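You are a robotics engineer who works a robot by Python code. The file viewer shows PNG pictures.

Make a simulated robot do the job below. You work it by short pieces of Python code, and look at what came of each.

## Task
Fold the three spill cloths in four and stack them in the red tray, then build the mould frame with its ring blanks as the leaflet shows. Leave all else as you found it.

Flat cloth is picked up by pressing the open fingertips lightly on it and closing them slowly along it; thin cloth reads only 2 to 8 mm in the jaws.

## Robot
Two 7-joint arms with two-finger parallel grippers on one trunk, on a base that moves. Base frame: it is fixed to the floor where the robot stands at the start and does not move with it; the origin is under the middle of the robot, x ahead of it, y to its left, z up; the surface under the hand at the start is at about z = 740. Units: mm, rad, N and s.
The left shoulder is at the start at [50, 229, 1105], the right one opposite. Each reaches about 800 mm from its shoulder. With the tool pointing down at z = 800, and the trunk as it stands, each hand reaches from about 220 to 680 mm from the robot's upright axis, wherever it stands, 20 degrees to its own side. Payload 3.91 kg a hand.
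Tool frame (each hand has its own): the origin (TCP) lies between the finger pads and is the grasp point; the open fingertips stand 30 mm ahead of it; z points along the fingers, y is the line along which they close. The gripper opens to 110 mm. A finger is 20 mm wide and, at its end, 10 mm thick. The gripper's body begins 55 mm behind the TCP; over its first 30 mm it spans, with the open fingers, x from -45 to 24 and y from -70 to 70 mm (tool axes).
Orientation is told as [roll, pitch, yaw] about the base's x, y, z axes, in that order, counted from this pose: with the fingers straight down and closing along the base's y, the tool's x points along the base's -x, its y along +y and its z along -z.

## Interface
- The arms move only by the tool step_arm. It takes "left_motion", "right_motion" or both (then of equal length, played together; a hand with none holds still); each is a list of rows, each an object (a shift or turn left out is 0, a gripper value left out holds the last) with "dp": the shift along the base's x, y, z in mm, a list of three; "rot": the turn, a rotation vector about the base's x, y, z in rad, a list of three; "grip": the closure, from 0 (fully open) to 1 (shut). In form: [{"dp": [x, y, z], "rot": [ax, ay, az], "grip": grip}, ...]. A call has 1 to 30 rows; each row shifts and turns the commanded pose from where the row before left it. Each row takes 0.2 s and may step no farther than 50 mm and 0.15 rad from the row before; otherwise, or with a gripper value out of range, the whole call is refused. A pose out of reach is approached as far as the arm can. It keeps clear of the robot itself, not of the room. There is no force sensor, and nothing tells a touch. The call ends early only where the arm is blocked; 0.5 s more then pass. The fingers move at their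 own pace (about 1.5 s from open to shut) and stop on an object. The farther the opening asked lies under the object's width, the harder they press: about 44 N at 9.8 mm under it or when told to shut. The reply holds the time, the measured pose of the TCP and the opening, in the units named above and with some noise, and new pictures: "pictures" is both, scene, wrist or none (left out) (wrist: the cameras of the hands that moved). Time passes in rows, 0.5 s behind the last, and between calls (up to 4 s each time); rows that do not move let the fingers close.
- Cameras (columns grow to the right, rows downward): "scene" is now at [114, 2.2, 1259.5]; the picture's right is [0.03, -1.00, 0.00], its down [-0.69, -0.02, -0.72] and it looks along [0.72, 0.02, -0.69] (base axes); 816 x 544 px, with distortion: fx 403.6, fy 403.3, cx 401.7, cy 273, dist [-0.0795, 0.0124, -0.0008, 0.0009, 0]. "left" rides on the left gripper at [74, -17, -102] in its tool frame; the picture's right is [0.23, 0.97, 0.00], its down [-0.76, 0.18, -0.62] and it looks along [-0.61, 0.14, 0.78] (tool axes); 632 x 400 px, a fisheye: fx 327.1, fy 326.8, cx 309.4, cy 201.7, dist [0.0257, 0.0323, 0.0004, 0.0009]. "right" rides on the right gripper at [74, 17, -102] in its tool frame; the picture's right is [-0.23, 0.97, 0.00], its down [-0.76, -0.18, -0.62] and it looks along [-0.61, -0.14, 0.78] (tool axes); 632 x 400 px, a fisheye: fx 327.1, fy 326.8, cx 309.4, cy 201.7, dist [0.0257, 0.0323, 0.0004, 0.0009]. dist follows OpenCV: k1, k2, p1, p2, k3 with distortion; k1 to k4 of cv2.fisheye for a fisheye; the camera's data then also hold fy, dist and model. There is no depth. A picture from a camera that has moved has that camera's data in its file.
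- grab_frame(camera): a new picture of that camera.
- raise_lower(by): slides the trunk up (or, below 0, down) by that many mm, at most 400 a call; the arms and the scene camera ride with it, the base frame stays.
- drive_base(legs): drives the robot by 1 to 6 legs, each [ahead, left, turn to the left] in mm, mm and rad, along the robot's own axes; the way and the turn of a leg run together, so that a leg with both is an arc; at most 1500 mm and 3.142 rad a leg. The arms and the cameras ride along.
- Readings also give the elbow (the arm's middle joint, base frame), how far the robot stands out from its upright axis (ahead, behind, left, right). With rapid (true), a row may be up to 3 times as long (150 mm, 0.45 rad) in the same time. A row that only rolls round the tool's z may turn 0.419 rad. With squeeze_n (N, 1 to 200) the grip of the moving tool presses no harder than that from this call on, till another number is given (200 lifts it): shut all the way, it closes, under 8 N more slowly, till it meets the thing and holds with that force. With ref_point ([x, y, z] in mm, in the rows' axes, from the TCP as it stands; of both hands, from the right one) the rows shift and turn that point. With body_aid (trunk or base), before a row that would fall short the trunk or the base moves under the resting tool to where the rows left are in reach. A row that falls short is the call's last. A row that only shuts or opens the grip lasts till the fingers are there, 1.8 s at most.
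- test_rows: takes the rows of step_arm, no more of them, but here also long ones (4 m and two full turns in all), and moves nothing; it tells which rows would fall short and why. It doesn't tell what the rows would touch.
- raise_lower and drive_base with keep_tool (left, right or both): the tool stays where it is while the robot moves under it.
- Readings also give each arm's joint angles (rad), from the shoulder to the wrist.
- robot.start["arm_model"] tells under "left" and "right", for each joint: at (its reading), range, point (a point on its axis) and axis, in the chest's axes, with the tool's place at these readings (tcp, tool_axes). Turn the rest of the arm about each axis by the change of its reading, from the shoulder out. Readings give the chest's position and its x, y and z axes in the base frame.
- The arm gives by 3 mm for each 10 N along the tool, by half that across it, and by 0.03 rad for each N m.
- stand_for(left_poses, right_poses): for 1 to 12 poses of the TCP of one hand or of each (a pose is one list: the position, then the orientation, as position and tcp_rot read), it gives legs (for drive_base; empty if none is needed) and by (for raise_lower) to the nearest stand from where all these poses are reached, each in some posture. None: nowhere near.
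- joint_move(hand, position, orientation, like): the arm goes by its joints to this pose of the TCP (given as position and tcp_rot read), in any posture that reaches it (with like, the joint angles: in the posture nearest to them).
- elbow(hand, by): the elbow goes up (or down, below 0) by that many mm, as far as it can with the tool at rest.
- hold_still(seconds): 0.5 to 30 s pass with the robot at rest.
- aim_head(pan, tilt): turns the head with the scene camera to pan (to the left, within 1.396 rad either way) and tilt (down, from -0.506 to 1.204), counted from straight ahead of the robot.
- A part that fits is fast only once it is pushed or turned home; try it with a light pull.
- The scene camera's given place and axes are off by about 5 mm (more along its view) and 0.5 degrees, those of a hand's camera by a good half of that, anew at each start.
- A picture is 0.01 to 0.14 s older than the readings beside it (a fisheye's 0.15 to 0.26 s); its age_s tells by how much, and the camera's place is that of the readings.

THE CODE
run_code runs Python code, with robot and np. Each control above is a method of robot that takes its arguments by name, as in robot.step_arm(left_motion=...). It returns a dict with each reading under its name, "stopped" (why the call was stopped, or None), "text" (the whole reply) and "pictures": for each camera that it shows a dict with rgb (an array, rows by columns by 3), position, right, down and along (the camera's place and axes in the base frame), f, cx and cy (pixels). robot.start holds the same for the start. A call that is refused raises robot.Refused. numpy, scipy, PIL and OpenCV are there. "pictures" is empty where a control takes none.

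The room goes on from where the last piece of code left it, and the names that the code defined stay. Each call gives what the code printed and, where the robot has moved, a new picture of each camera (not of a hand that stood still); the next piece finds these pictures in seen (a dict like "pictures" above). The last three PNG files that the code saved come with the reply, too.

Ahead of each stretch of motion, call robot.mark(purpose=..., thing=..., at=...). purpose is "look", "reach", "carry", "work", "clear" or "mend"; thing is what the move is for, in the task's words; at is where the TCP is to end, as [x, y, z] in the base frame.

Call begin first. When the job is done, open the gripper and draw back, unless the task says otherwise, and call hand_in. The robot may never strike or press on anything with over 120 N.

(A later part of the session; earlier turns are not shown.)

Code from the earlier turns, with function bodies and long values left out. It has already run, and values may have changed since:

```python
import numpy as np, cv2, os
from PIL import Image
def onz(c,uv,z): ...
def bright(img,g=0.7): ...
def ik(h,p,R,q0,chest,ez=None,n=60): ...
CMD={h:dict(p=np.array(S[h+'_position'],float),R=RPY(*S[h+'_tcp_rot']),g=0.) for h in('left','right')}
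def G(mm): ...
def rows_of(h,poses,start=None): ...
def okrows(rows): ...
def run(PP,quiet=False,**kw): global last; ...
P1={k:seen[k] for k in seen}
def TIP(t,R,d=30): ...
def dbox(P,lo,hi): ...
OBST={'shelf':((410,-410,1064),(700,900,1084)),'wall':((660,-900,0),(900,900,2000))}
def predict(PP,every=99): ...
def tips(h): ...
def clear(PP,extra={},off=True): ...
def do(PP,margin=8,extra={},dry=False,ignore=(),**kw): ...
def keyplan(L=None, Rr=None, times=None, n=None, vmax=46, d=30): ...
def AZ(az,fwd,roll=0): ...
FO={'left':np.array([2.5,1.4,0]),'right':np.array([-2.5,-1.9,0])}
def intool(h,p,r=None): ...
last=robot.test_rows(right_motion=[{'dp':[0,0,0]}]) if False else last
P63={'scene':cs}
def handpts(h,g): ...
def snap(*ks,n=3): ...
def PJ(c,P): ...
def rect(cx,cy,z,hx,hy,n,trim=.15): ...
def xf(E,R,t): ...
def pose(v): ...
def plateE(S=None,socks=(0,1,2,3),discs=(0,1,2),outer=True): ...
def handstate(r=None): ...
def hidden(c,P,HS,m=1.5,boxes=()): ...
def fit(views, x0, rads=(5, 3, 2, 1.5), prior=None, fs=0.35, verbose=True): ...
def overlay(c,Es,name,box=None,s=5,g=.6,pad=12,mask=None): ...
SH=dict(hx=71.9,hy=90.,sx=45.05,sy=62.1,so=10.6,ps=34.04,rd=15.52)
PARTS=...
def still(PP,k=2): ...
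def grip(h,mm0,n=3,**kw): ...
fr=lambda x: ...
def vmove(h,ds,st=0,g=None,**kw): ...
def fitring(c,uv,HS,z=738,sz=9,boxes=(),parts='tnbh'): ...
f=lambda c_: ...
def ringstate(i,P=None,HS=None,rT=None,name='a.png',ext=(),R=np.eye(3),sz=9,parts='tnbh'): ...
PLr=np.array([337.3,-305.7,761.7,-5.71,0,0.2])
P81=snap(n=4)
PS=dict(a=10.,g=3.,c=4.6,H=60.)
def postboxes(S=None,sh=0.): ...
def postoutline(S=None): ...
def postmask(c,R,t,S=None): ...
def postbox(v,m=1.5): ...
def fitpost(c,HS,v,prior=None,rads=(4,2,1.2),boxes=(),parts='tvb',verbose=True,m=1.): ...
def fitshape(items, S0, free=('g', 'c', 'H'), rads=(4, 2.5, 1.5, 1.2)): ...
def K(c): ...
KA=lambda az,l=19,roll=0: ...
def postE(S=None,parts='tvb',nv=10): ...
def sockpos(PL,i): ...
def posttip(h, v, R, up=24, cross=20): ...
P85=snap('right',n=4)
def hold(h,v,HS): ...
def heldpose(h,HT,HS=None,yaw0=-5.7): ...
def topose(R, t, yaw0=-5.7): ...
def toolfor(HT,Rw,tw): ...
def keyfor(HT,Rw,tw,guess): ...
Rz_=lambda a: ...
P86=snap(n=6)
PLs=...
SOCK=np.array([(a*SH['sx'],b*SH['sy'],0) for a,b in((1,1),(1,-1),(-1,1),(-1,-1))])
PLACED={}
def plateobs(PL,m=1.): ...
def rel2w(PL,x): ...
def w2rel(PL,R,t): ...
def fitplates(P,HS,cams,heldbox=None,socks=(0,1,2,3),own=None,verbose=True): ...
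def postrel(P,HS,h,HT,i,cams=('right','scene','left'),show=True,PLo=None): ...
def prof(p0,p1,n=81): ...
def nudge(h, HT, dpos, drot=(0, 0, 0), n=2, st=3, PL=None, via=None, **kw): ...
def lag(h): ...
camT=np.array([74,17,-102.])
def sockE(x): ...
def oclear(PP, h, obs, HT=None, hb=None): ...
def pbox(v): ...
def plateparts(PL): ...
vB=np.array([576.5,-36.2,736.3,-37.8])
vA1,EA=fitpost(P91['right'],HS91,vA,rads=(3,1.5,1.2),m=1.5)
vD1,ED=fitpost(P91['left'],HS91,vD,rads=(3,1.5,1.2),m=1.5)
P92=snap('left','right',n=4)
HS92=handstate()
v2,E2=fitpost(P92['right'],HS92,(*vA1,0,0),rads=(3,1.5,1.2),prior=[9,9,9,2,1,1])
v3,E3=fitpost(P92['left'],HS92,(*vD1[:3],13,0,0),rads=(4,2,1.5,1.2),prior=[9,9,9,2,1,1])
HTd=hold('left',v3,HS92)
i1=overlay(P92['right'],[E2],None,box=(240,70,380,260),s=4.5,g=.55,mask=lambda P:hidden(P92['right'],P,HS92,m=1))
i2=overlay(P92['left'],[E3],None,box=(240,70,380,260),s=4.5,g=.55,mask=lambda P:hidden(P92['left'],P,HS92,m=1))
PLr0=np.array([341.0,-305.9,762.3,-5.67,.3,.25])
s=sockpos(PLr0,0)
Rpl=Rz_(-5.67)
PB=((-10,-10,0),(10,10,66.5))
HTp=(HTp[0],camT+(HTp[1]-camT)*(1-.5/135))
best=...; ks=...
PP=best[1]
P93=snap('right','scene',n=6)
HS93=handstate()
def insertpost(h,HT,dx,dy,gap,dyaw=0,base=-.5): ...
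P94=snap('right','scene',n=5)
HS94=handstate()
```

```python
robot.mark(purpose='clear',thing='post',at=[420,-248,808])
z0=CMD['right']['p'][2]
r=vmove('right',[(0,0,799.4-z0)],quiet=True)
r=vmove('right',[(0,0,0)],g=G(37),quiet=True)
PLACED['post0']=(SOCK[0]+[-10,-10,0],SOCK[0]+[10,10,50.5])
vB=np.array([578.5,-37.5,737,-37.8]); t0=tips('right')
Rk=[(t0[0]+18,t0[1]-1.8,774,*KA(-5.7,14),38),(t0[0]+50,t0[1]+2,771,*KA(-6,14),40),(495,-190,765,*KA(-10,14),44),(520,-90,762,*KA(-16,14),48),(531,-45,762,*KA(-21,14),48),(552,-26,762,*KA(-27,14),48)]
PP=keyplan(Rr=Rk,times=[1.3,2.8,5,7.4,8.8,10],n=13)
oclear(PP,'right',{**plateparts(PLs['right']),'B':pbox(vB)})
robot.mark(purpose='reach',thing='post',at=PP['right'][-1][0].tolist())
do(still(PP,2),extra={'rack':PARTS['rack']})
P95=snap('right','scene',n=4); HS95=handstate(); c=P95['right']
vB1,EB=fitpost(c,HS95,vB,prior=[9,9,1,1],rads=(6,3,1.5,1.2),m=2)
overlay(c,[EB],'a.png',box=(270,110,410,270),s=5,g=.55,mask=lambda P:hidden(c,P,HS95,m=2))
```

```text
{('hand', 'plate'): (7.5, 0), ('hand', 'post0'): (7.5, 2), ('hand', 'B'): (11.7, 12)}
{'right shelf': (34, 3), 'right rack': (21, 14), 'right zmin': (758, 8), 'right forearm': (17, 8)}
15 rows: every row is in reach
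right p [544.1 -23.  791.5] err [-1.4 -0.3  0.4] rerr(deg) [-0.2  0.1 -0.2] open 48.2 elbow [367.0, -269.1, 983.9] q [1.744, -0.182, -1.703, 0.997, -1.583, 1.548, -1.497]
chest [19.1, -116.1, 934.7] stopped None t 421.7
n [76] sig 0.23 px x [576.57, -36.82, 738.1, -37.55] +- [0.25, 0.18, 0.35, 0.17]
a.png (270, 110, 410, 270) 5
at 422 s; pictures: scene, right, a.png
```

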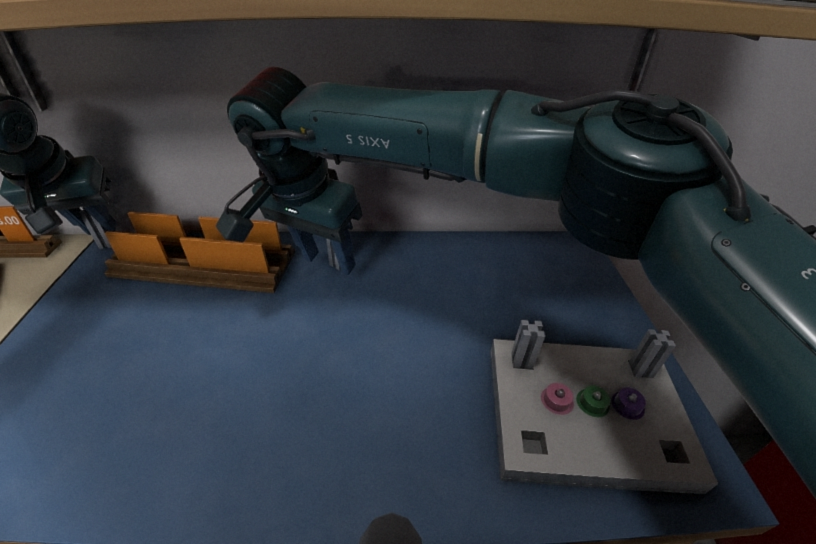

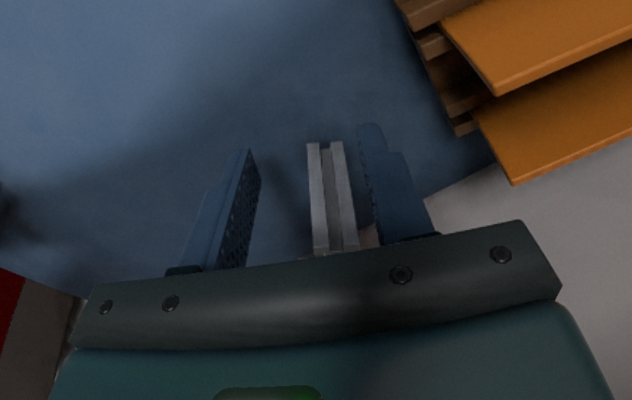

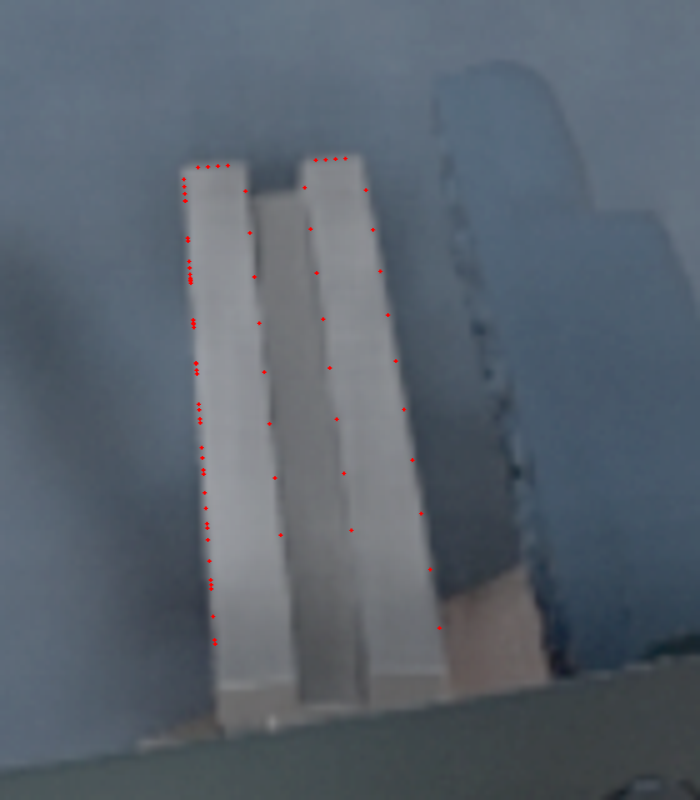

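```python
FO['right']=np.array([-2.5,-3.2,0])
vB=np.array([577.2,-37.2,737.2,-37.6]); RB=AZ(-37.6,14); tB=posttip('right',vB,RB,up=24)+[1,.3,.2]
PP=keyplan(Rr=[(tB[0]-15,tB[1]+10,762,*KA(-34,14),46),(*tB,*KA(-37.6,14),35)],times=[1,2],n=5)
oclear(PP,'right',{'B':pbox(vB)})
robot.mark(purpose='reach',thing='post',at=TIP(tB,RB).tolist())
do(still(PP,2),margin=8)
P96=snap('right',n=4); HS96=handstate()
vB1,EB=fitpost(P96['right'],HS96,vB,rads=(3,1.5,1.2),m=1.5); print(intool('right',vB1[:3]),intool('right',vB1[:3]+[0,0,44]))
assert abs(intool('right',vB1[:3]+[0,0,44])[1])<2.5
r=grip('right',32)
P97=snap('right',n=4); HS97=handstate()
v2,E2=fitpost(P97['right'],HS97,(*vB1,0,0),rads=(3,1.5,1.2),prior=[9,9,9,2,1,1]); HTp=hold('right',v2,HS97); print(HTp[1])
HTp=(HTp[0],camT+(HTp[1]-camT)*(1-(vB1[2]+.4-v2[2])/135))
s=sockpos(PLr,2); Rpl=Rz_(-95.7); best=None
for (x1,y1,x2,y2,z2) in ((510,-100,420,-165,750),(520,-130,430,-180,750),(490,-90,390,-150,750),(530,-120,450,-175,748)):
    ks=[keyfor(HTp,Rz_(-38),(572,-42,743),-42),keyfor(HTp,Rz_(-50),(x1,y1,744),-50),keyfor(HTp,Rz_(-72),(x2,y2,z2),-70),keyfor(HTp,Rz_(-92),s+[32,42,7],-90),keyfor(HTp,Rpl,s+[4,8,6],-90),keyfor(HTp,Rpl,s+[0,0,3],-90)]
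    PP_=keyplan(Rr=ks,times=[.9,3.6,6.6,9.6,11.2,12.2],n=15)
    o=oclear(PP_,'right',plateparts(PLr),HTp,PB); cl=clear(PP_); print(cl['right forearm'],cl['right shelf'],okrows(rows_of('right',PP_['right'])))
    if best is None or cl['right forearm'][0]>best[0]: best=(cl['right forearm'][0],PP_)
```

```text
{('hand', 'B'): (6.7, 4)}
{'right wall': (34, 6), 'right zmin': (757, 6), 'right forearm': (33, 0)}
7 rows: every row is in reach
right p [575.4 -31.7 789.6] err [-1.  -0.2 -0.3] rerr(deg) [-0.3  0.3  0.2] open 34.8 elbow [360.9, -243.8, 974.9] q [1.719, -0.264, -1.719, 0.745, -1.578, 1.576, -1.491]
chest [19.1, -116.1, 934.7] stopped None t 423.2
n [116] sig 0.39 px x [577.25, -37.5, 736.83, -38.09] +- [0.12, 0.14, 0.16, 0.28]
[10.4  0.1 52.4] [-0.2 -0.2  9.7]
right p [575.6 -31.8 789.8] err [-0.8 -0.3 -0.1] rerr(deg) [-0.3  0.3 -0.1] open 19.4 elbow [360.9, -243.8, 974.9] q [1.719, -0.264, -1.719, 0.742, -1.578, 1.578, -1.487]
chest [19.1, -116.1, 934.7] stopped None t 424.0
n [80] sig 0.30 px x [577.44, -37.66, 735.51, -38.13, -0.0, 0.83] +- [0.14, 0.18, 0.28, 0.34, 0.11, 0.2]
[ 8.2 -3.1 53.9]
{('hand', 'plate'): (24.5, 14), ('hand', 'rings'): (22.7, 14), ('part', 'plate'): (3.0, 14), ('part', 'rings'): (23.2, 14)}
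(9, 9) (28, 8) True
{('hand', 'plate'): (24.5, 14), ('hand', 'rings'): (22.7, 14), ('part', 'plate'): (3.0, 14), ('part', 'rings'): (23.2, 14)}
(10, 10) (27, 8) True
{('hand', 'plate'): (24.5, 14), ('hand', 'rings'): (22.7, 14), ('part', 'plate'): (3.0, 14), ('part', 'rings'): (23.2, 14)}
(7, 8) (34, 6) True
{('hand', 'plate'): (24.5, 14), ('hand', 'rings'): (22.7, 14), ('part', 'plate'): (3.0, 14), ('part', 'rings'): (23.2, 14)}
(10, 9) (27, 9) True
at 424 s; pictures: scene, right
```

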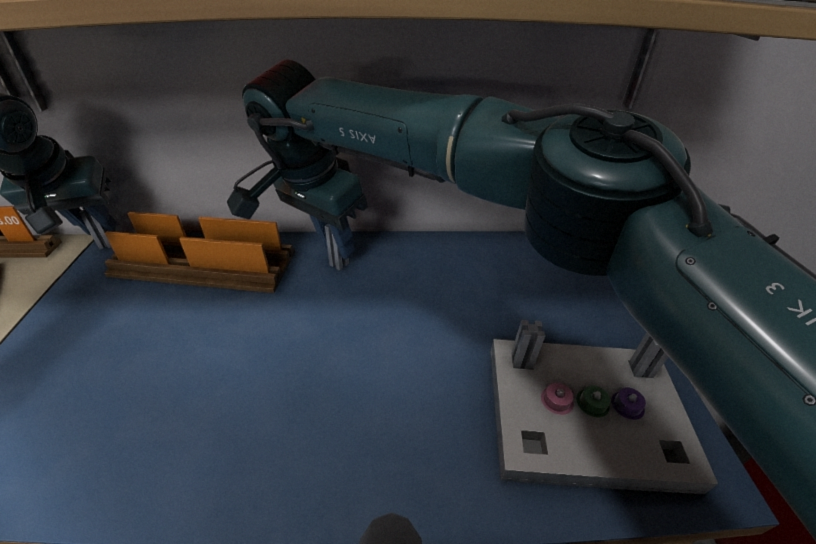

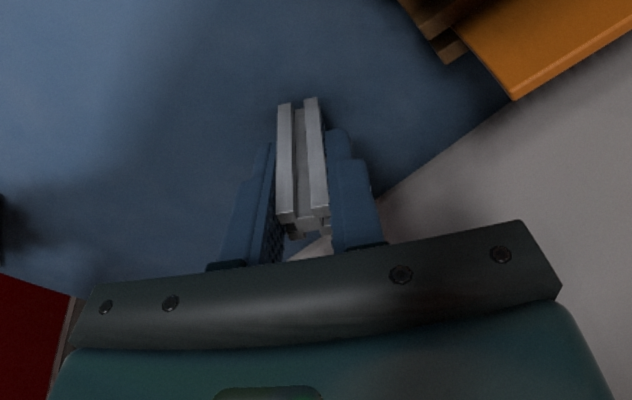

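```python
PP=best[1]
robot.mark(purpose='carry',thing='post',at=PP['right'][-1][0].tolist())
do(still(PP,3),margin=8)
P98=snap('right','scene',n=6); HS98=handstate(); PLs['right']=PLr.copy()
def postrel(P,HS,h,HT,i,cams=('right','scene'),show=True):
    x0=w2rel(PLs[h],*heldpose(h,HT,HS)); a=PS['a']+2.5; y90=90*np.round(x0[3]/90)
    hb=lambda v:[(*rel2w(v,x0),np.array([-a,-a,-2]),np.array([a,a,PS['H']+2]))]
    PLf=fitplates(P,HS,cams,hb,socks=tuple(j for j in range(4) if j!=i and 'post%d'%j not in PLACED),own=h)
    PLs.update(PLf); x0=w2rel(PLf[h],*heldpose(h,HT,HS))
    def view(k,x,parts='tvb'):
        c=P[k]; Rw,tw=rel2w(PLf[k],x); E0=postE(parts=parts); E1=E0[~postmask(c,Rw,tw)(xf(E0,Rw,tw)[:,:3])]
        ob=plateobs(PLf[k]); zt=lambda Q:(Q-pose(PLf[k])[1])@pose(PLf[k])[0][:,2]
        HS2={hh:(v_[0]+((pose(PLf[k])[1]-pose(PLf[h])[1]) if hh==h else 0),v_[1],v_[2]) for hh,v_ in HS.items()}
        def msk(Q):
            if k==h: bad=hidden(c,Q,HS,m=1.,boxes=ob)
            else: bad=hidden({**c,'name':h},Q,{h:HS2[h]},m=1.5,boxes=ob)|(hidden(c,Q,{k:HS[k]},m=1.) if k in HS else False)
            return bad|(zt(Q)<.3)
        return (c,lambda x:xf(E1,*rel2w(PLf[k],x)),msk)
    sk=np.r_[SOCK[i],y90,0,0]
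    print('model  ',np.round(x0-sk,2).tolist())
    xo,_=fit([view(h,x0)],x0,rads=(2,1.5,1.2),prior=[9,9,9,1,.5,.5],verbose=False); print('own    ',np.round(xo-sk,2).tolist())
    o=np.array(P[h]['position']); dr=pose(PLf[h])[0].T@(rel2w(PLf[h],xo)[1]-o); dr/=dr[2]; print('own ray per mm of z',np.round(dr,2).tolist(),'own at model z',np.round(xo[:3]+dr*(x0[2]-xo[2])-SOCK[i],2).tolist())
    for k in cams:
        if k==h: continue
        vw=view(k,xo); f0=vw[1]
        try:
            xs,M=fit([(vw[0],lambda s:f0(np.r_[xo[:3]+s[0]*dr,xo[3:]]),vw[2])],[x0[2]-xo[2]],rads=(1.5,1.2,1),verbose=False)
            print('with',k,'n',int(M[0][2].sum()),np.round(xo[:3]+xs[0]*dr-SOCK[i],2).tolist())
        except ValueError: print(k,'sees nothing')
    if show:
        ims=[]
        for k in cams:
            vw=view(k,xo); uv=PJ(P[k],rel2w(PLf[k],xo)[1]+[0,0,6])[0].astype(int); w=44 if k==h else 22
            ims.append(overlay(P[k],[vw[1](xo)[~vw[2](vw[1](xo)[:,:3])],xf(rect(*SOCK[i],SH['so'],SH['so'],6),*pose(PLf[k]))],None,box=(uv[0]-w,uv[1]-w,uv[0]+w,uv[1]+w),s=528/(2*w),g=.55))
        Image.fromarray(np.concatenate(ims,1)).save('a.png')
    return xo-sk,PLf
d,PLf=postrel(P98,HS98,'right',HTp,2)
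```

```text
{'right shelf': (27, 8), 'right wall': (35, 0), 'right zmin': (758, 0), 'right forearm': (10, 10)}
18 rows: every row is in reach
right p [ 301.1 -235.5  817.4] err [-1.2 -0.3  0. ] rerr(deg) [ 0.4  0.1 -0.1] open 19.3 elbow [326.8, -487.2, 1035.0] q [1.95, 0.539, -1.672, 2.276, -1.196, 1.682, 0.223]
chest [19.1, -116.1, 934.9] stopped None t 427.7
n [69] sig 0.15 px x [337.6, -306.08, 761.84, -5.77, -0.03, 0.37] +- [0.03, 0.04, 0.12, 0.05, 0.07, 0.09]
n [95] sig 0.09 px x [343.94, -297.01, 758.76, -5.43, 1.03, 0.17] +- [0.09, 0.12, 0.25, 0.03, 0.08, 0.06]
model   [-1.69, 0.26, 2.77, -0.02, 0.26, 0.4]
own     [-0.85, -0.6, 2.35, -0.37, -0.28, -0.47]
own ray per mm of z [0.14, 0.75, 1.0] own at model z [-0.79, -0.28, 2.77]
with scene n 8 [-0.84, -0.57, 2.39]
at 428 s; pictures: scene, right, a.png
```

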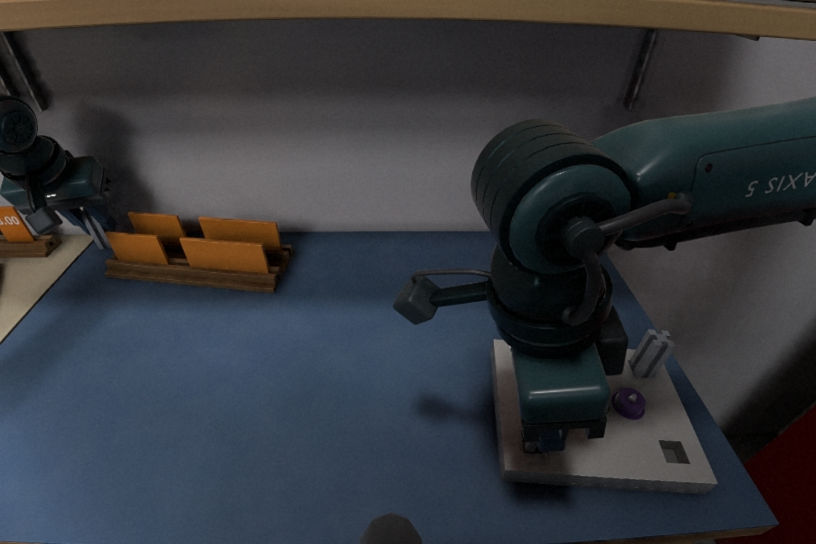

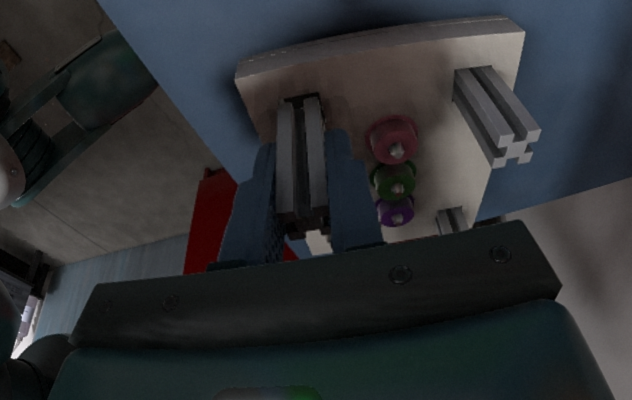

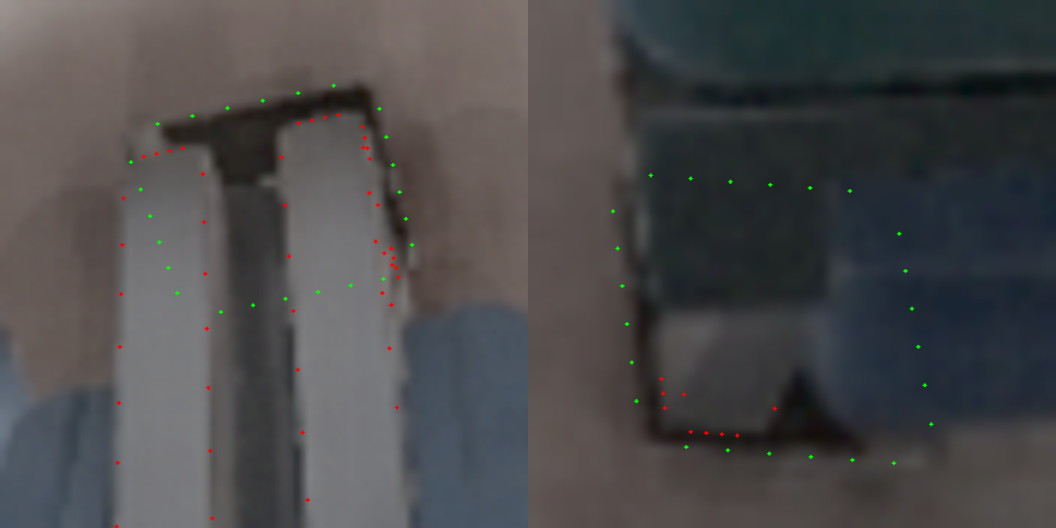

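```python
ok=insertpost('right',HTp,.8,.35,2.7,.2,base=0)
P99=snap('right','scene',n=5); HS99=handstate()
d,PLf=postrel(P99,HS99,'right',HTp,2)
```

```text
right p [ 302.2 -235.2  811.1] err [-0.9 -0.3 -0.4] rerr(deg) [ 0.3  0.1 -0.3] open 19.3 elbow [329.1, -486.0, 1030.8] q [1.936, 0.538, -1.682, 2.278, -1.215, 1.674, 0.225]
chest [19.1, -116.1, 934.9] stopped None t 428.8
right p [ 302.1 -235.2  799.2] err [-1.  -0.3  5.2] rerr(deg) [ 0.1  0.  -0.3] open 19.3 elbow [331.9, -484.0, 1025.3] q [1.909, 0.532, -1.703, 2.286, -1.253, 1.658, 0.236]
chest [18.6, -116.2, 935.3] stopped None t 430.1
n [62] sig 0.20 px x [337.59, -306.38, 761.59, -5.5, 0.29, 0.35] +- [0.06, 0.07, 0.13, 0.07, 0.08, 0.09]
n [84] sig 0.07 px x [344.41, -297.75, 757.74, -5.46, 1.0, 0.09] +- [0.08, 0.1, 0.19, 0.03, 0.06, 0.05]
model   [-0.28, 0.88, -15.51, -0.28, 0.3, -0.15]
own     [-0.25, -0.61, -16.4, -0.86, -0.38, -1.04]
own ray per mm of z [0.15, 0.77, 1.0] own at model z [-0.12, 0.08, -15.51]
scene sees nothing
at 430 s; pictures: scene, right, a.png
```

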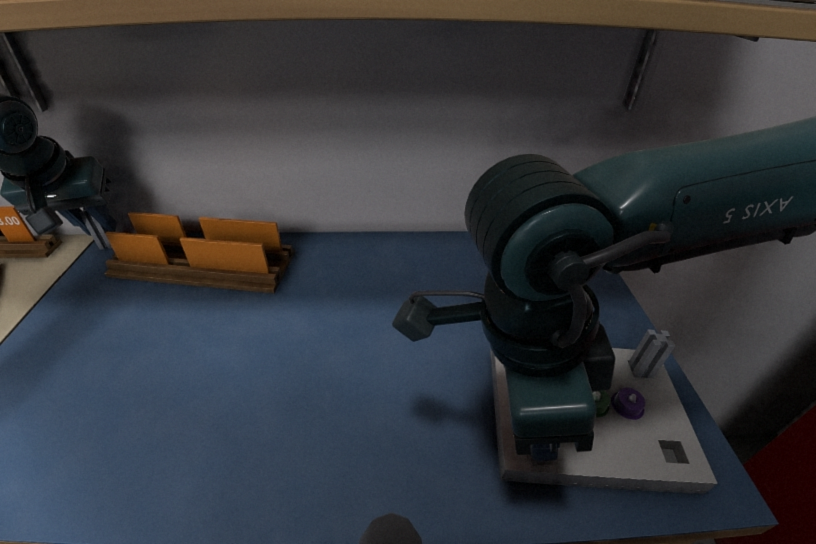

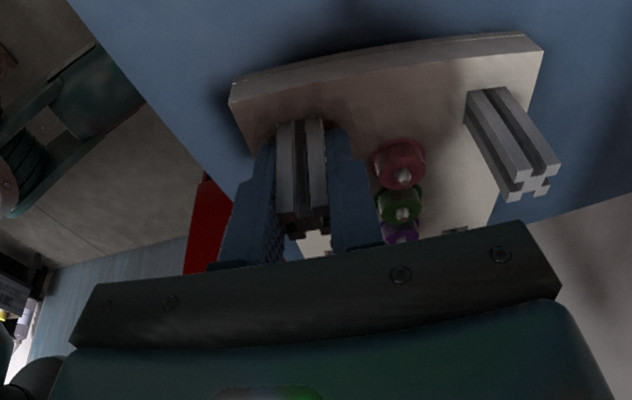

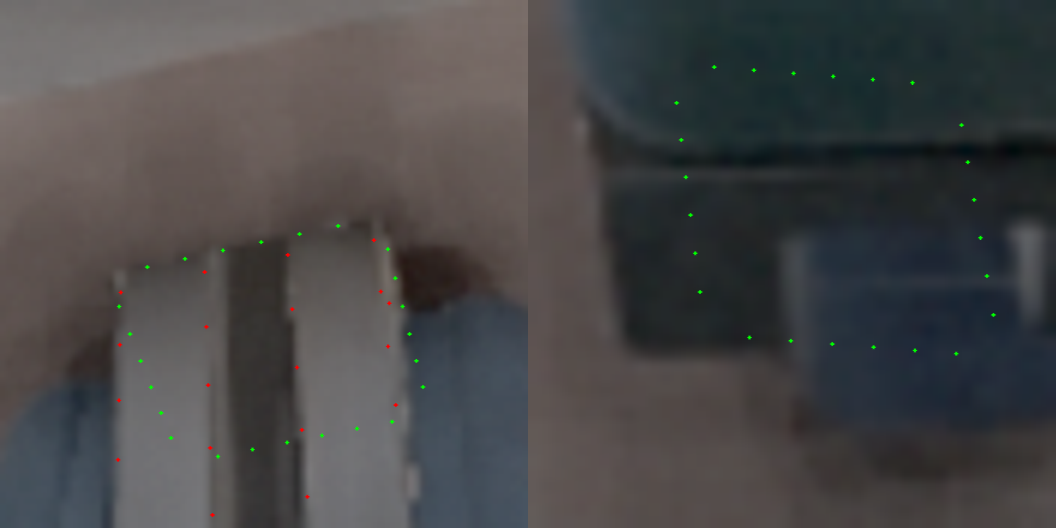

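```python
Image.fromarray(np.concatenate([np.concatenate([bright(P86['right']['rgb'],.5),bright(P98['right']['rgb'],.5)],1),np.concatenate([bright(P81['right']['rgb'],.5),bright(P85['right']['rgb'],.5)],1)],0)).save('a.png')
Image.fromarray(np.concatenate([bright(np.asarray(P1['scene']['rgb']).astype(np.uint8),.6),bright(np.asarray(P63['scene']['rgb']).astype(np.uint8),.6)],1)).save('b.png')
for nme,P_,uvs in (('P86',P86,[(168,62),(95,135),(40,225)]),('P81',P81,[(143,145),(110,280),(400,182),(415,238)]),('P98',P98,[(205,180),(183,275),(235,185)])):
    for uv in uvs: print(nme,uv,np.round(onz(P_['right'],uv,0)))
```

```text
P86 (168, 62) [ 551. -831.    0.]
P86 (95, 135) [  662. -1266.     0.]
P86 (40, 225) [  962. -2105.     0.]
P81 (143, 145) [-397. -976.   -0.]
P81 (110, 280) [-1680. -2273.     0.]
P81 (400, 182) [  622. -1539.     0.]
P81 (415, 238) [  764. -2224.     0.]
P98 (205, 180) [-360. -971.    0.]
P98 (183, 275) [-1042. -1735.    -0.]
P98 (235, 185) [ -256. -1049.     0.]
at 430 s; pictures: a.png, b.png
```

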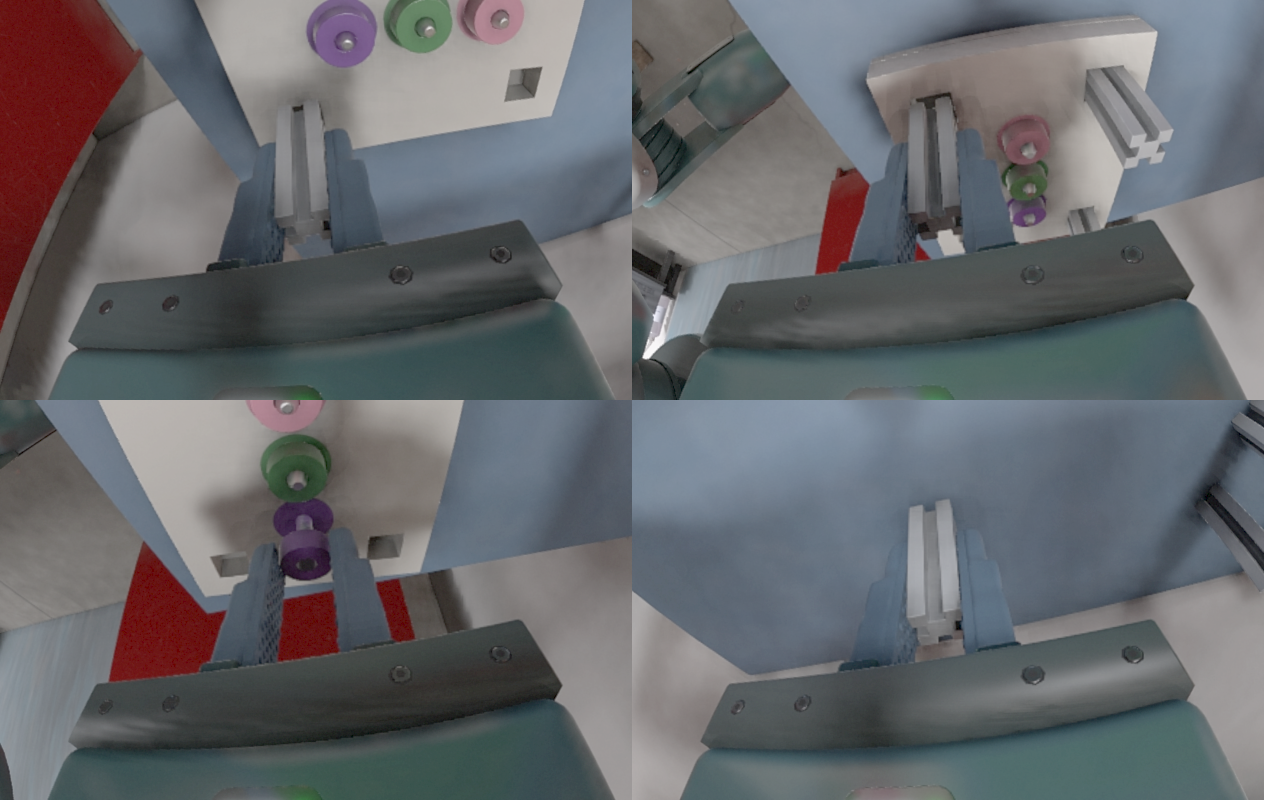

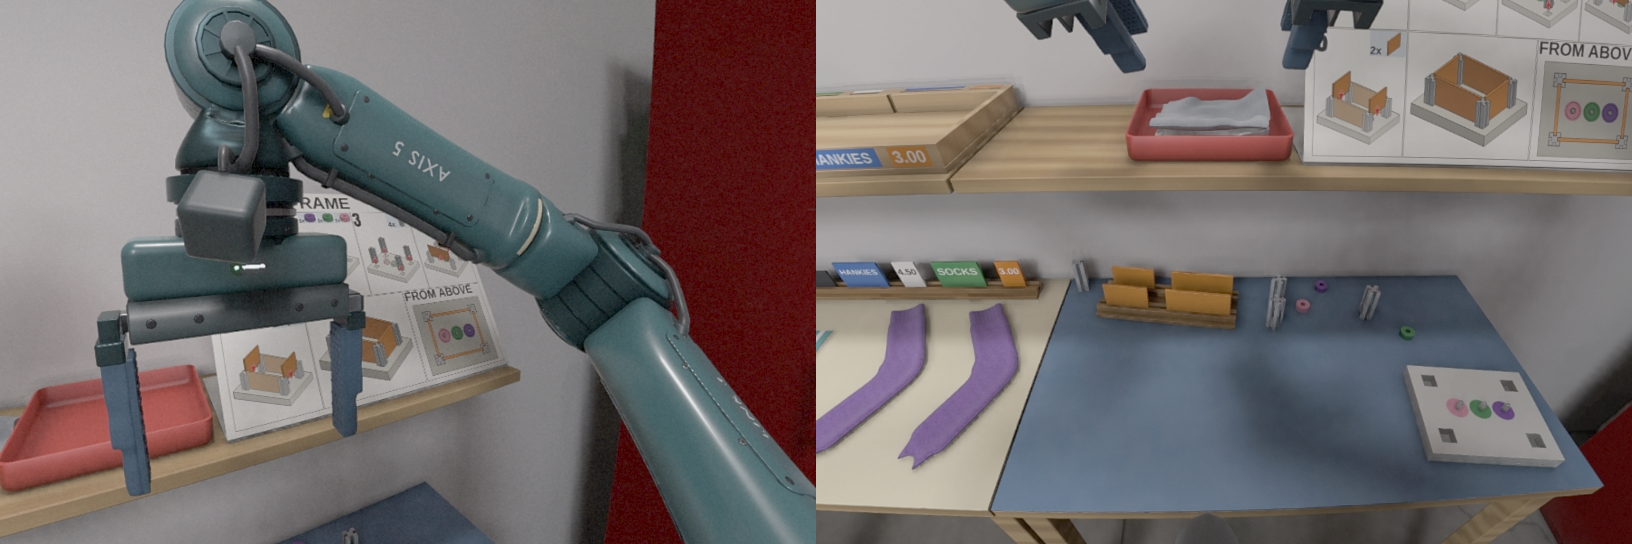

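```python
print(CMD['right']['p'],last['right_position'],last['right_opening'],last['left_position'],last['left_opening'],last['clock'])
c0=P99['right']; p0,R0_,_=HS99['right']
camP=R0_.T@(np.array(c0['position'])-p0); camAx={k:R0_.T@np.array(c0[k]) for k in('right','down','along')}
def fakecam(h,p,R):
    cc=P99['right'] if h=='right' else P92['left']; pp,RR,_=(HS99 if h=='right' else HS92)[h]
    c={k:v for k,v in cc.items() if k not in('rgb','f32')}; c['position']=p+R@(RR.T@(np.array(cc['position'])-pp))
    for k in('right','down','along'): c[k]=R@(RR.T@np.array(cc[k]))
    return c
Rp_,tp_=pose(PLr)
keypts=np.array([Rp_@(SOCK[i]+[0,0,z])+tp_ for i in range(4) for z in(0,52,70)]+[Rp_@np.array([a*72,b*90,0])+tp_ for a in(1,-1) for b in(1,-1)])
ch=np.array(last['chest position'],float); q0=np.array(last['right_joint angles']); out=[]
for az in (-10,10,30,50,65):
  for lean in (10,20,30,40):
    for x in (260,300,340,380):
      for y in (-480,-520,-560):
        for z in (820,860,900):
            R=AZ(az,lean); p=TIP((x,y,z),R); c=fakecam('right',p,R); uv=PJ(c,keypts)
            vis=(uv[:,0]>15)&(uv[:,0]<617)&(uv[:,1]>10)&~hidden(c,keypts,{'right':(p,R,100)},m=4)
            if vis.sum()<len(keypts): continue
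            W=handpts('right',G(100))@R.T+p
            if W[:,1].max()>-445 or dbox(W,*OBST['shelf'])<25: continue
            q=q0.copy()
            for _ in range(3): q,e,pts=ik('right',p,R,q,ch)
            dist=np.linalg.norm(np.array(c['position'])-[340,-305,810]); cp=np.array(c['position'])
            out.append((round(dist),az,lean,x,y,z,round(float(e),1),np.round(cp).tolist(),np.round(pts[3]).tolist(),round(float(np.linalg.norm(pts[5]-[69,-345,935])))))
out.sort(); print(len(out))
for o in out[:40]: print(o)
```

```text
[ 303.1 -234.9  794. ] [302.1, -235.2, 799.2] 19.3 [619.3, 338.6, 791.7] 19.3 430.1
1
(363, 65, 40, 260, -480, 900, 20.6, [185.0, -600.0, 955.0], [54.0, -624.0, 799.0], 323)
at 430 s; pictures: none, as the robot has not moved
```

```python
keypts=np.array([Rp_@(SOCK[i]+[0,0,z])+tp_ for i in range(4) for z in(30,52,66)]+[Rp_@np.array([a*72,-90,0])+tp_ for a in(1,-1)])
out=[]
for az in (-20,0,20,40,60,72):
  for lean in (0,15,30,45,55):
    for x in (280,320,360,400,440):
      for y in (-450,-480,-520):
        for z in (790,830,870,910):
            R=AZ(az,lean); p=TIP((x,y,z),R); c=fakecam('right',p,R); uv=PJ(c,keypts)
            vis=(uv[:,0]>15)&(uv[:,0]<617)&(uv[:,1]>10)&~hidden(c,keypts,{'right':(p,R,90)},m=3)
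            if vis.sum()<len(keypts): continue
            W=handpts('right',G(90))@R.T+p
            if W[:,1].max()>-425 or dbox(W,*OBST['shelf'])<25: continue
            q=q0.copy()
            for _ in range(4): q,e,pts=ik('right',p,R,q,ch)
            dist=np.linalg.norm(np.array(c['position'])-[340,-305,810]); cp=np.array(c['position'])
            out.append((round(dist),az,lean,x,y,z,round(float(e),1),np.round(cp).tolist(),np.round(pts[3]).tolist(),round(float(np.linalg.norm(pts[5]-[69,-345,935]))),round(W[:,1].max())))
out.sort(); print(len(out))
for o in out[:45]: print(o)
```

```text
17
(308, 72, 55, 280, -450, 790, 12.0, [218.0, -587.0, 806.0], [36.0, -528.0, 686.0], 323, -428)
(309, 72, 45, 280, -450, 830, 25.9, [219.0, -582.0, 872.0], [44.0, -576.0, 728.0], 305, -426)
(310, 72, 55, 280, -450, 830, 26.6, [218.0, -587.0, 846.0], [38.0, -546.0, 700.0], 319, -428)
(319, 72, 45, 280, -450, 870, 37.3, [219.0, -582.0, 912.0], [50.0, -603.0, 764.0], 310, -426)
(335, 72, 55, 280, -480, 790, 20.1, [218.0, -617.0, 806.0], [36.0, -531.0, 688.0], 357, -458)
(336, 72, 45, 280, -480, 830, 23.5, [219.0, -612.0, 872.0], [45.0, -581.0, 734.0], 335, -456)
(337, 72, 55, 280, -480, 830, 24.4, [218.0, -617.0, 846.0], [39.0, -555.0, 708.0], 349, -458)
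(338, 60, 45, 440, -520, 830, 16.0, [353.0, -637.0, 872.0], [75.0, -650.0, 874.0], 431, -486)
(343, 72, 30, 280, -480, 870, 26.1, [224.0, -597.0, 948.0], [61.0, -633.0, 819.0], 323, -455)
(346, 72, 45, 280, -480, 870, 31.1, [219.0, -612.0, 912.0], [50.0, -605.0, 766.0], 338, -456)
(361, 72, 30, 280, -480, 910, 24.4, [224.0, -597.0, 988.0], [67.0, -647.0, 862.0], 339, -455)
(373, 72, 45, 280, -520, 830, 28.8, [219.0, -652.0, 872.0], [46.0, -590.0, 745.0], 376, -496)
(375, 72, 55, 280, -520, 830, 28.4, [218.0, -657.0, 846.0], [42.0, -570.0, 722.0], 391, -498)
(381, 72, 55, 280, -520, 870, 32.7, [218.0, -657.0, 886.0], [46.0, -591.0, 747.0], 389, -498)
(382, 72, 45, 280, -520, 870, 31.6, [219.0, -652.0, 912.0], [51.0, -610.0, 774.0], 378, -496)
(394, 72, 30, 280, -520, 910, 31.4, [224.0, -637.0, 988.0], [66.0, -646.0, 857.0], 375, -495)
(394, 72, 45, 280, -520, 910, 34.8, [219.0, -652.0, 952.0], [57.0, -629.0, 809.0], 386, -496)
at 430 s; pictures: none, as the robot has not moved
```

```python
PLACED['post2']=(SOCK[2]+[-10,-10,0],SOCK[2]+[10,10,50.5])
PLl0=np.array([347.,-302,760.5,-5.7,0,0]); s=sockpos(PLl0,3); print(s)
HTd=(HTd[0],camT*[1,-1,1]+(HTd[1]-camT*[1,-1,1])*(1-.4/120))
def planDS3():
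    t0=tips('right')
    Lk=[keyfor(HTd,Rz_(13),(611,340,744),13),keyfor(HTd,Rz_(2),(520,340,752),2),keyfor(HTd,Rz_(-22),(420,280,768),-22),keyfor(HTd,Rz_(-55),(345,120,800),-55),keyfor(HTd,Rz_(-84),(312,-90,822),-84),keyfor(HTd,Rz_(-95),(303,-245,822),-95),keyfor(HTd,Rz_(-95.7),(299,-322,806),-95),keyfor(HTd,Rz_(-95.7),s+[0,2,14],-95),keyfor(HTd,Rz_(-95.7),s+[0,0,5],-95)]
    Rk=[(t0[0],t0[1]+3,795,*KA(-95.7,14),38),(t0[0]+2,t0[1]+2,822,*KA(-95.7,14),40),(315,-330,835,*KA(-94,12),44),(325,-470,838,*KA(-90,6),50),(325,-560,838,*KA(-90,0),50)]
    n=34
    A=keyplan(L=Lk,times=[1,3.4,6.6,11,16,19.6,21.6,23.4,24.6],n=n)
    B=keyplan(Rr=Rk,times=[1,2.2,5,8.4,11],n=14)
    return {'left':A['left'],'right':B['right']+[B['right'][-1]]*(n-14)}
PP=planDS3()
rackL=(Rz_(-7),np.array([544,298.4,737]),np.array([0,-250,0]),np.array([103,0,66]))
oclear(PP,'left',{**plateparts(PLl0),'rack':rackL},HTd,PB)
predict(PP)
print(clear(PP),okrows(rows_of('left',PP['left'])),max(np.linalg.norm(x['dp']) for x in rows_of('left',PP['left'])))
```

```text
[ 296.  -359.3  760.5]
{('hand', 'rack'): (15.3, 3), ('part', 'plate'): (5.0, 33), ('part', 'rings'): (23.2, 31), ('part', 'post2'): (11.0, 25)}
left 33 [ 293.9 -356.1  820. ] e0 elb [363.4  18.2 961.2] wr [ 302.3 -274.6  991.4] shelf 53 [1.65, -0.25, -1.45, 1.59, 1.57, -1.23, 0.18]
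left forearm-shelf room 28
right 33 [ 325. -560.  868.] e0 elb [  67.8 -655.9  935.2] wr [ 325.1 -560.  1058. ] shelf 43 [2.01, 1.64, -1.56, 2.03, -1.39, 1.98, -1.14]
right forearm-shelf room 26
{'left shelf': (35, 6), 'left wall': (18, 0), 'left bracket': (30, 3), 'left bracketv': (42, 0), 'left leaflet': (62, 27), 'left zmin': (761, 0), 'right shelf': (33, 9), 'right wall': (272, 33), 'right bracket': (464, 2), 'right bracketv': (521, 2), 'right leaflet': (47, 9), 'right zmin': (767, 0), 'hands': (96, 30), 'left forearm': (28, 26), 'right forearm': (26, 0)} True 35.376140688322685
at 430 s; pictures: none, as the robot has not moved
```

```python
robot.mark(purpose='clear',thing='post',at=[325,-560,868])
z0=CMD['right']['p'][2]
r=vmove('right',[(0,0,799.2-z0)],quiet=True)
r=vmove('right',[(0,0,0)],g=G(37),quiet=True)
t0=tips('right')
Lk=[keyfor(HTd,Rz_(13),(611,340,744),13),keyfor(HTd,Rz_(2),(520,340,752),2),keyfor(HTd,Rz_(-22),(420,280,768),-22),keyfor(HTd,Rz_(-55),(345,120,800),-55),keyfor(HTd,Rz_(-84),(312,-90,823),-84),keyfor(HTd,Rz_(-95),(303,-245,824),-95),keyfor(HTd,Rz_(-95.7),(299,-322,806),-95),keyfor(HTd,Rz_(-95.7),s+[0,2,15],-95),keyfor(HTd,Rz_(-95.7),s+[0,0,5.5],-95)]
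Rk=[(t0[0],t0[1]+3,795,*KA(-95.7,14),38),(t0[0]+2,t0[1]+2,823,*KA(-95.7,14),40),(315,-330,835,*KA(-94,12),44),(325,-470,838,*KA(-90,6),50),(325,-560,838,*KA(-90,0),50)]
n=28
A=keyplan(L=Lk,times=[1,3.4,6.6,11,16,19.6,21.6,23.4,24.6],n=n); B=keyplan(Rr=Rk,times=[1,2.2,5,8.4,11],n=13)
PP={'left':A['left'],'right':B['right']+[B['right'][-1]]*(n-13)}
o=oclear(PP,'left',{**plateparts(PLl0),'rack':rackL},HTd,PB); o2=oclear(PP,'right',plateparts(PLs['right']))
assert o['part','post2'][0]>8 and o2['hand','post2'][0]>5
robot.mark(purpose='carry',thing='post',at=PP['left'][-1][0].tolist())
do(still(PP,2),margin=8)
P100=snap('left','scene',n=6); HS100=handstate()
```

```text
{('hand', 'rack'): (15.0, 3), ('part', 'plate'): (5.5, 27), ('part', 'rings'): (23.1, 25), ('part', 'post2'): (13.0, 20)}
{('hand', 'plate'): (11.4, 0), ('hand', 'rings'): (7.5, 0), ('hand', 'pins'): (16.5, 0), ('hand', 'post2'): (8.2, 0)}
{'left shelf': (36, 5), 'left wall': (18, 0), 'left bracket': (31, 3), 'left zmin': (761, 0), 'right shelf': (32, 8), 'right zmin': (771, 0), 'left forearm': (28, 21), 'right forearm': (26, 1)}
30 rows: every row is in reach
left p [ 294.  -355.4  820.4] err [ 0.1  0.7 -0.1] rerr(deg) [-0.1  0.3  0. ] open 19.3 elbow [362.9, 19.1, 963.0] q [1.662, -0.244, -1.456, 1.59, 1.588, -1.222, 0.182]
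right p [ 323.9 -559.6  867.8] err [-1.1  0.4 -0.2] rerr(deg) [ 0.   0.1 -0.2] open 50.3 elbow [68.0, -656.0, 933.1] q [2.016, 1.642, -1.562, 2.032, -1.386, 1.991, -1.138]
chest [19.1, -116.0, 933.8] stopped None t 437.2
at 437 s; pictures: scene, right, left
```

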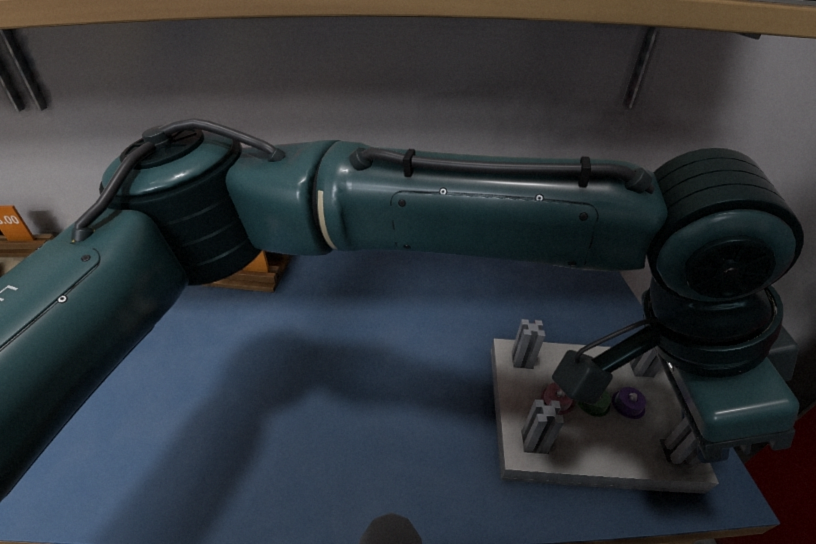

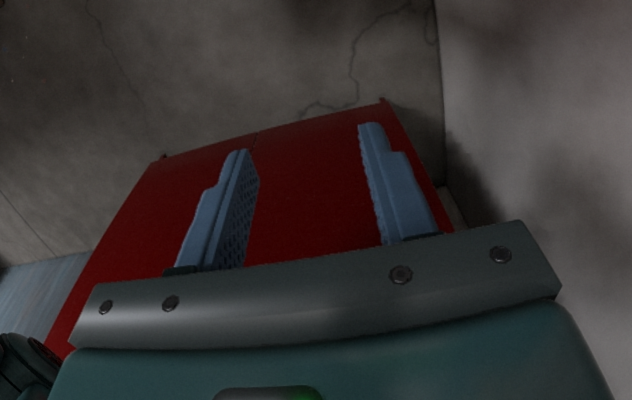

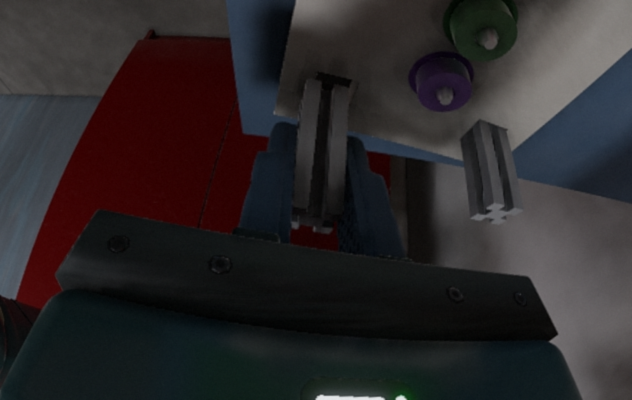

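```python
c=P100['left']
q1=onz(c,(274,112),760.5); q2=onz(c,(504,155),760.5); Rl,tl=pose(PLl0); print(q1,Rl@[-72,-90,0]+tl,q2,Rl@[72,-90,0]+tl)
PLs['left']=PLl0+np.r_[(q1-(Rl@[-72,-90,0]+tl)),0,0,0]
d,PLf=postrel(P100,HS100,'left',HTd,3,cams=('left','scene'))
overlay(c,[xf(plateE(),*pose(PLf['left']))],'b.png',box=(250,0,632,190),s=3.6,g=.5)
```

```text
[ 270.2 -381.5  760.5] [ 266.4 -384.4  760.5] [ 414.2 -381.7  760.5] [ 409.7 -398.7  760.5]
n [62] sig 0.16 px x [349.99, -301.81, 761.81, -5.51, 1.08, -0.41] +- [0.04, 0.06, 0.08, 0.05, 0.05, 0.05]
n [64] sig 0.11 px x [344.39, -297.62, 757.71, -5.48, 0.75, 0.17] +- [0.11, 0.07, 0.18, 0.03, 0.07, 0.07]
model   [-3.39, 0.44, 5.65, -0.15, -0.69, -1.17]
own     [-4.45, 0.05, 5.51, -0.2, -0.53, -2.09]
own ray per mm of z [-0.16, 1.03, 1.0] own at model z [-4.47, 0.2, 5.65]
with scene n 40 [-4.39, -0.38, 5.09]
b.png (250, 0, 632, 190) 3.6
at 437 s; pictures: a.png, b.png
```

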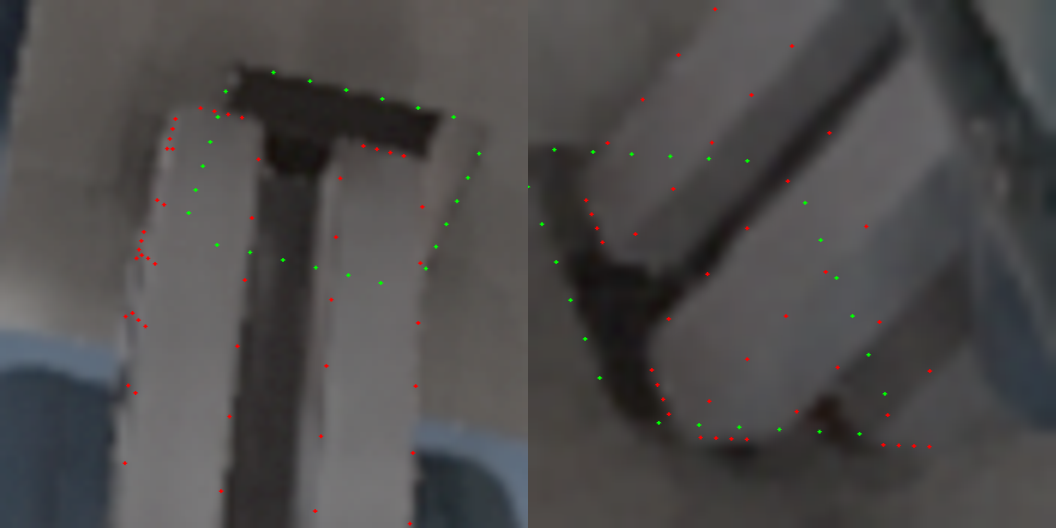

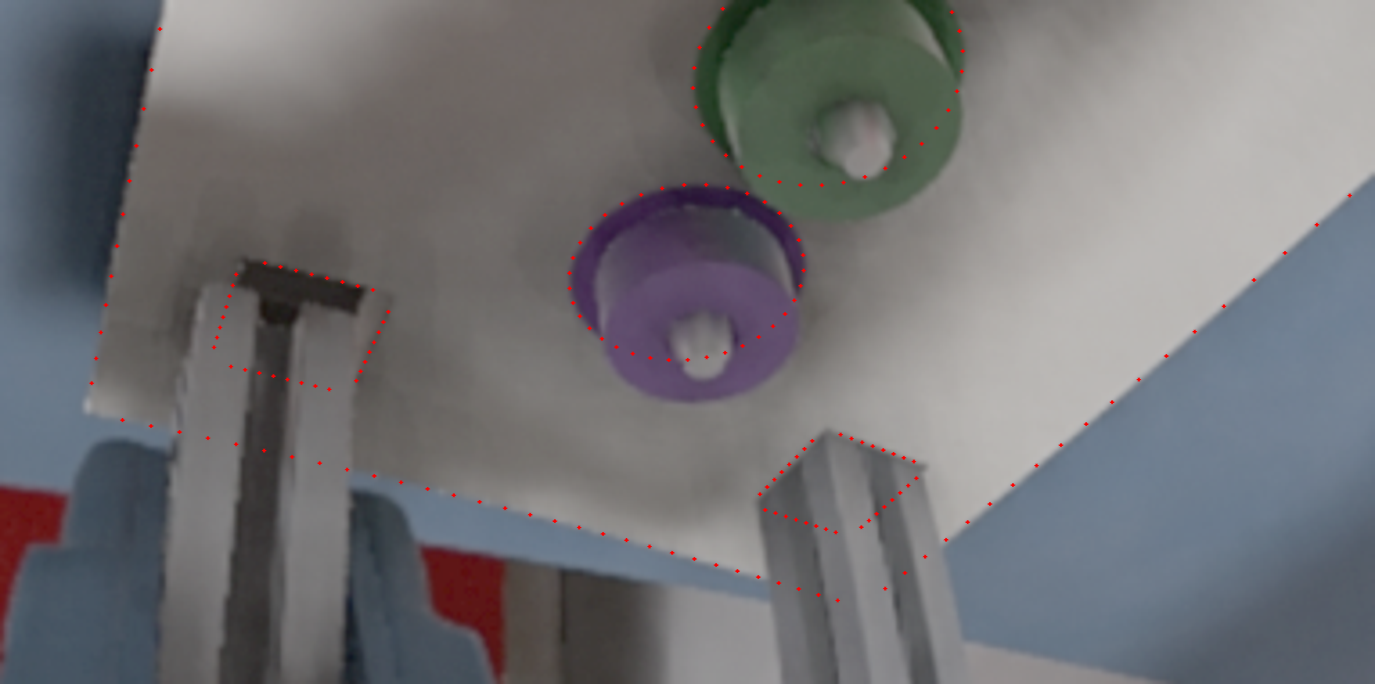

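```python
r=nudge('left',HTd,(4.4,.2,-2.8),(1.3,-.4,.2),n=2,st=3)
P101=snap('left','scene',n=6); HS101=handstate()
d,PLf=postrel(P101,HS101,'left',HTd,3,cams=('left','scene'))
```

```text
left p [ 297.8 -357.1  817.2] err [-0.   0.5 -0.5] rerr(deg) [ 0.1  0.1 -0.1] open 19.3 elbow [362.0, 15.0, 964.0] q [1.667, -0.26, -1.464, 1.562, 1.59, -1.236, 0.166]
chest [19.1, -116.0, 933.8] stopped None t 438.3
n [54] sig 0.16 px x [349.96, -301.57, 762.16, -5.48, 0.98, -0.32] +- [0.04, 0.07, 0.08, 0.06, 0.04, 0.05]
n [65] sig 0.11 px x [344.38, -297.63, 757.68, -5.49, 0.77, 0.19] +- [0.1, 0.07, 0.16, 0.03, 0.07, 0.07]
model   [1.1, 0.19, 1.85, -0.14, -0.02, 0.37]
own     [0.18, -0.34, 1.63, -0.18, -0.04, -0.32]
own ray per mm of z [-0.16, 0.98, 1.0] own at model z [0.15, -0.13, 1.85]
with scene n 41 [0.17, -0.3, 1.67]
at 438 s; pictures: scene, left, a.png
```

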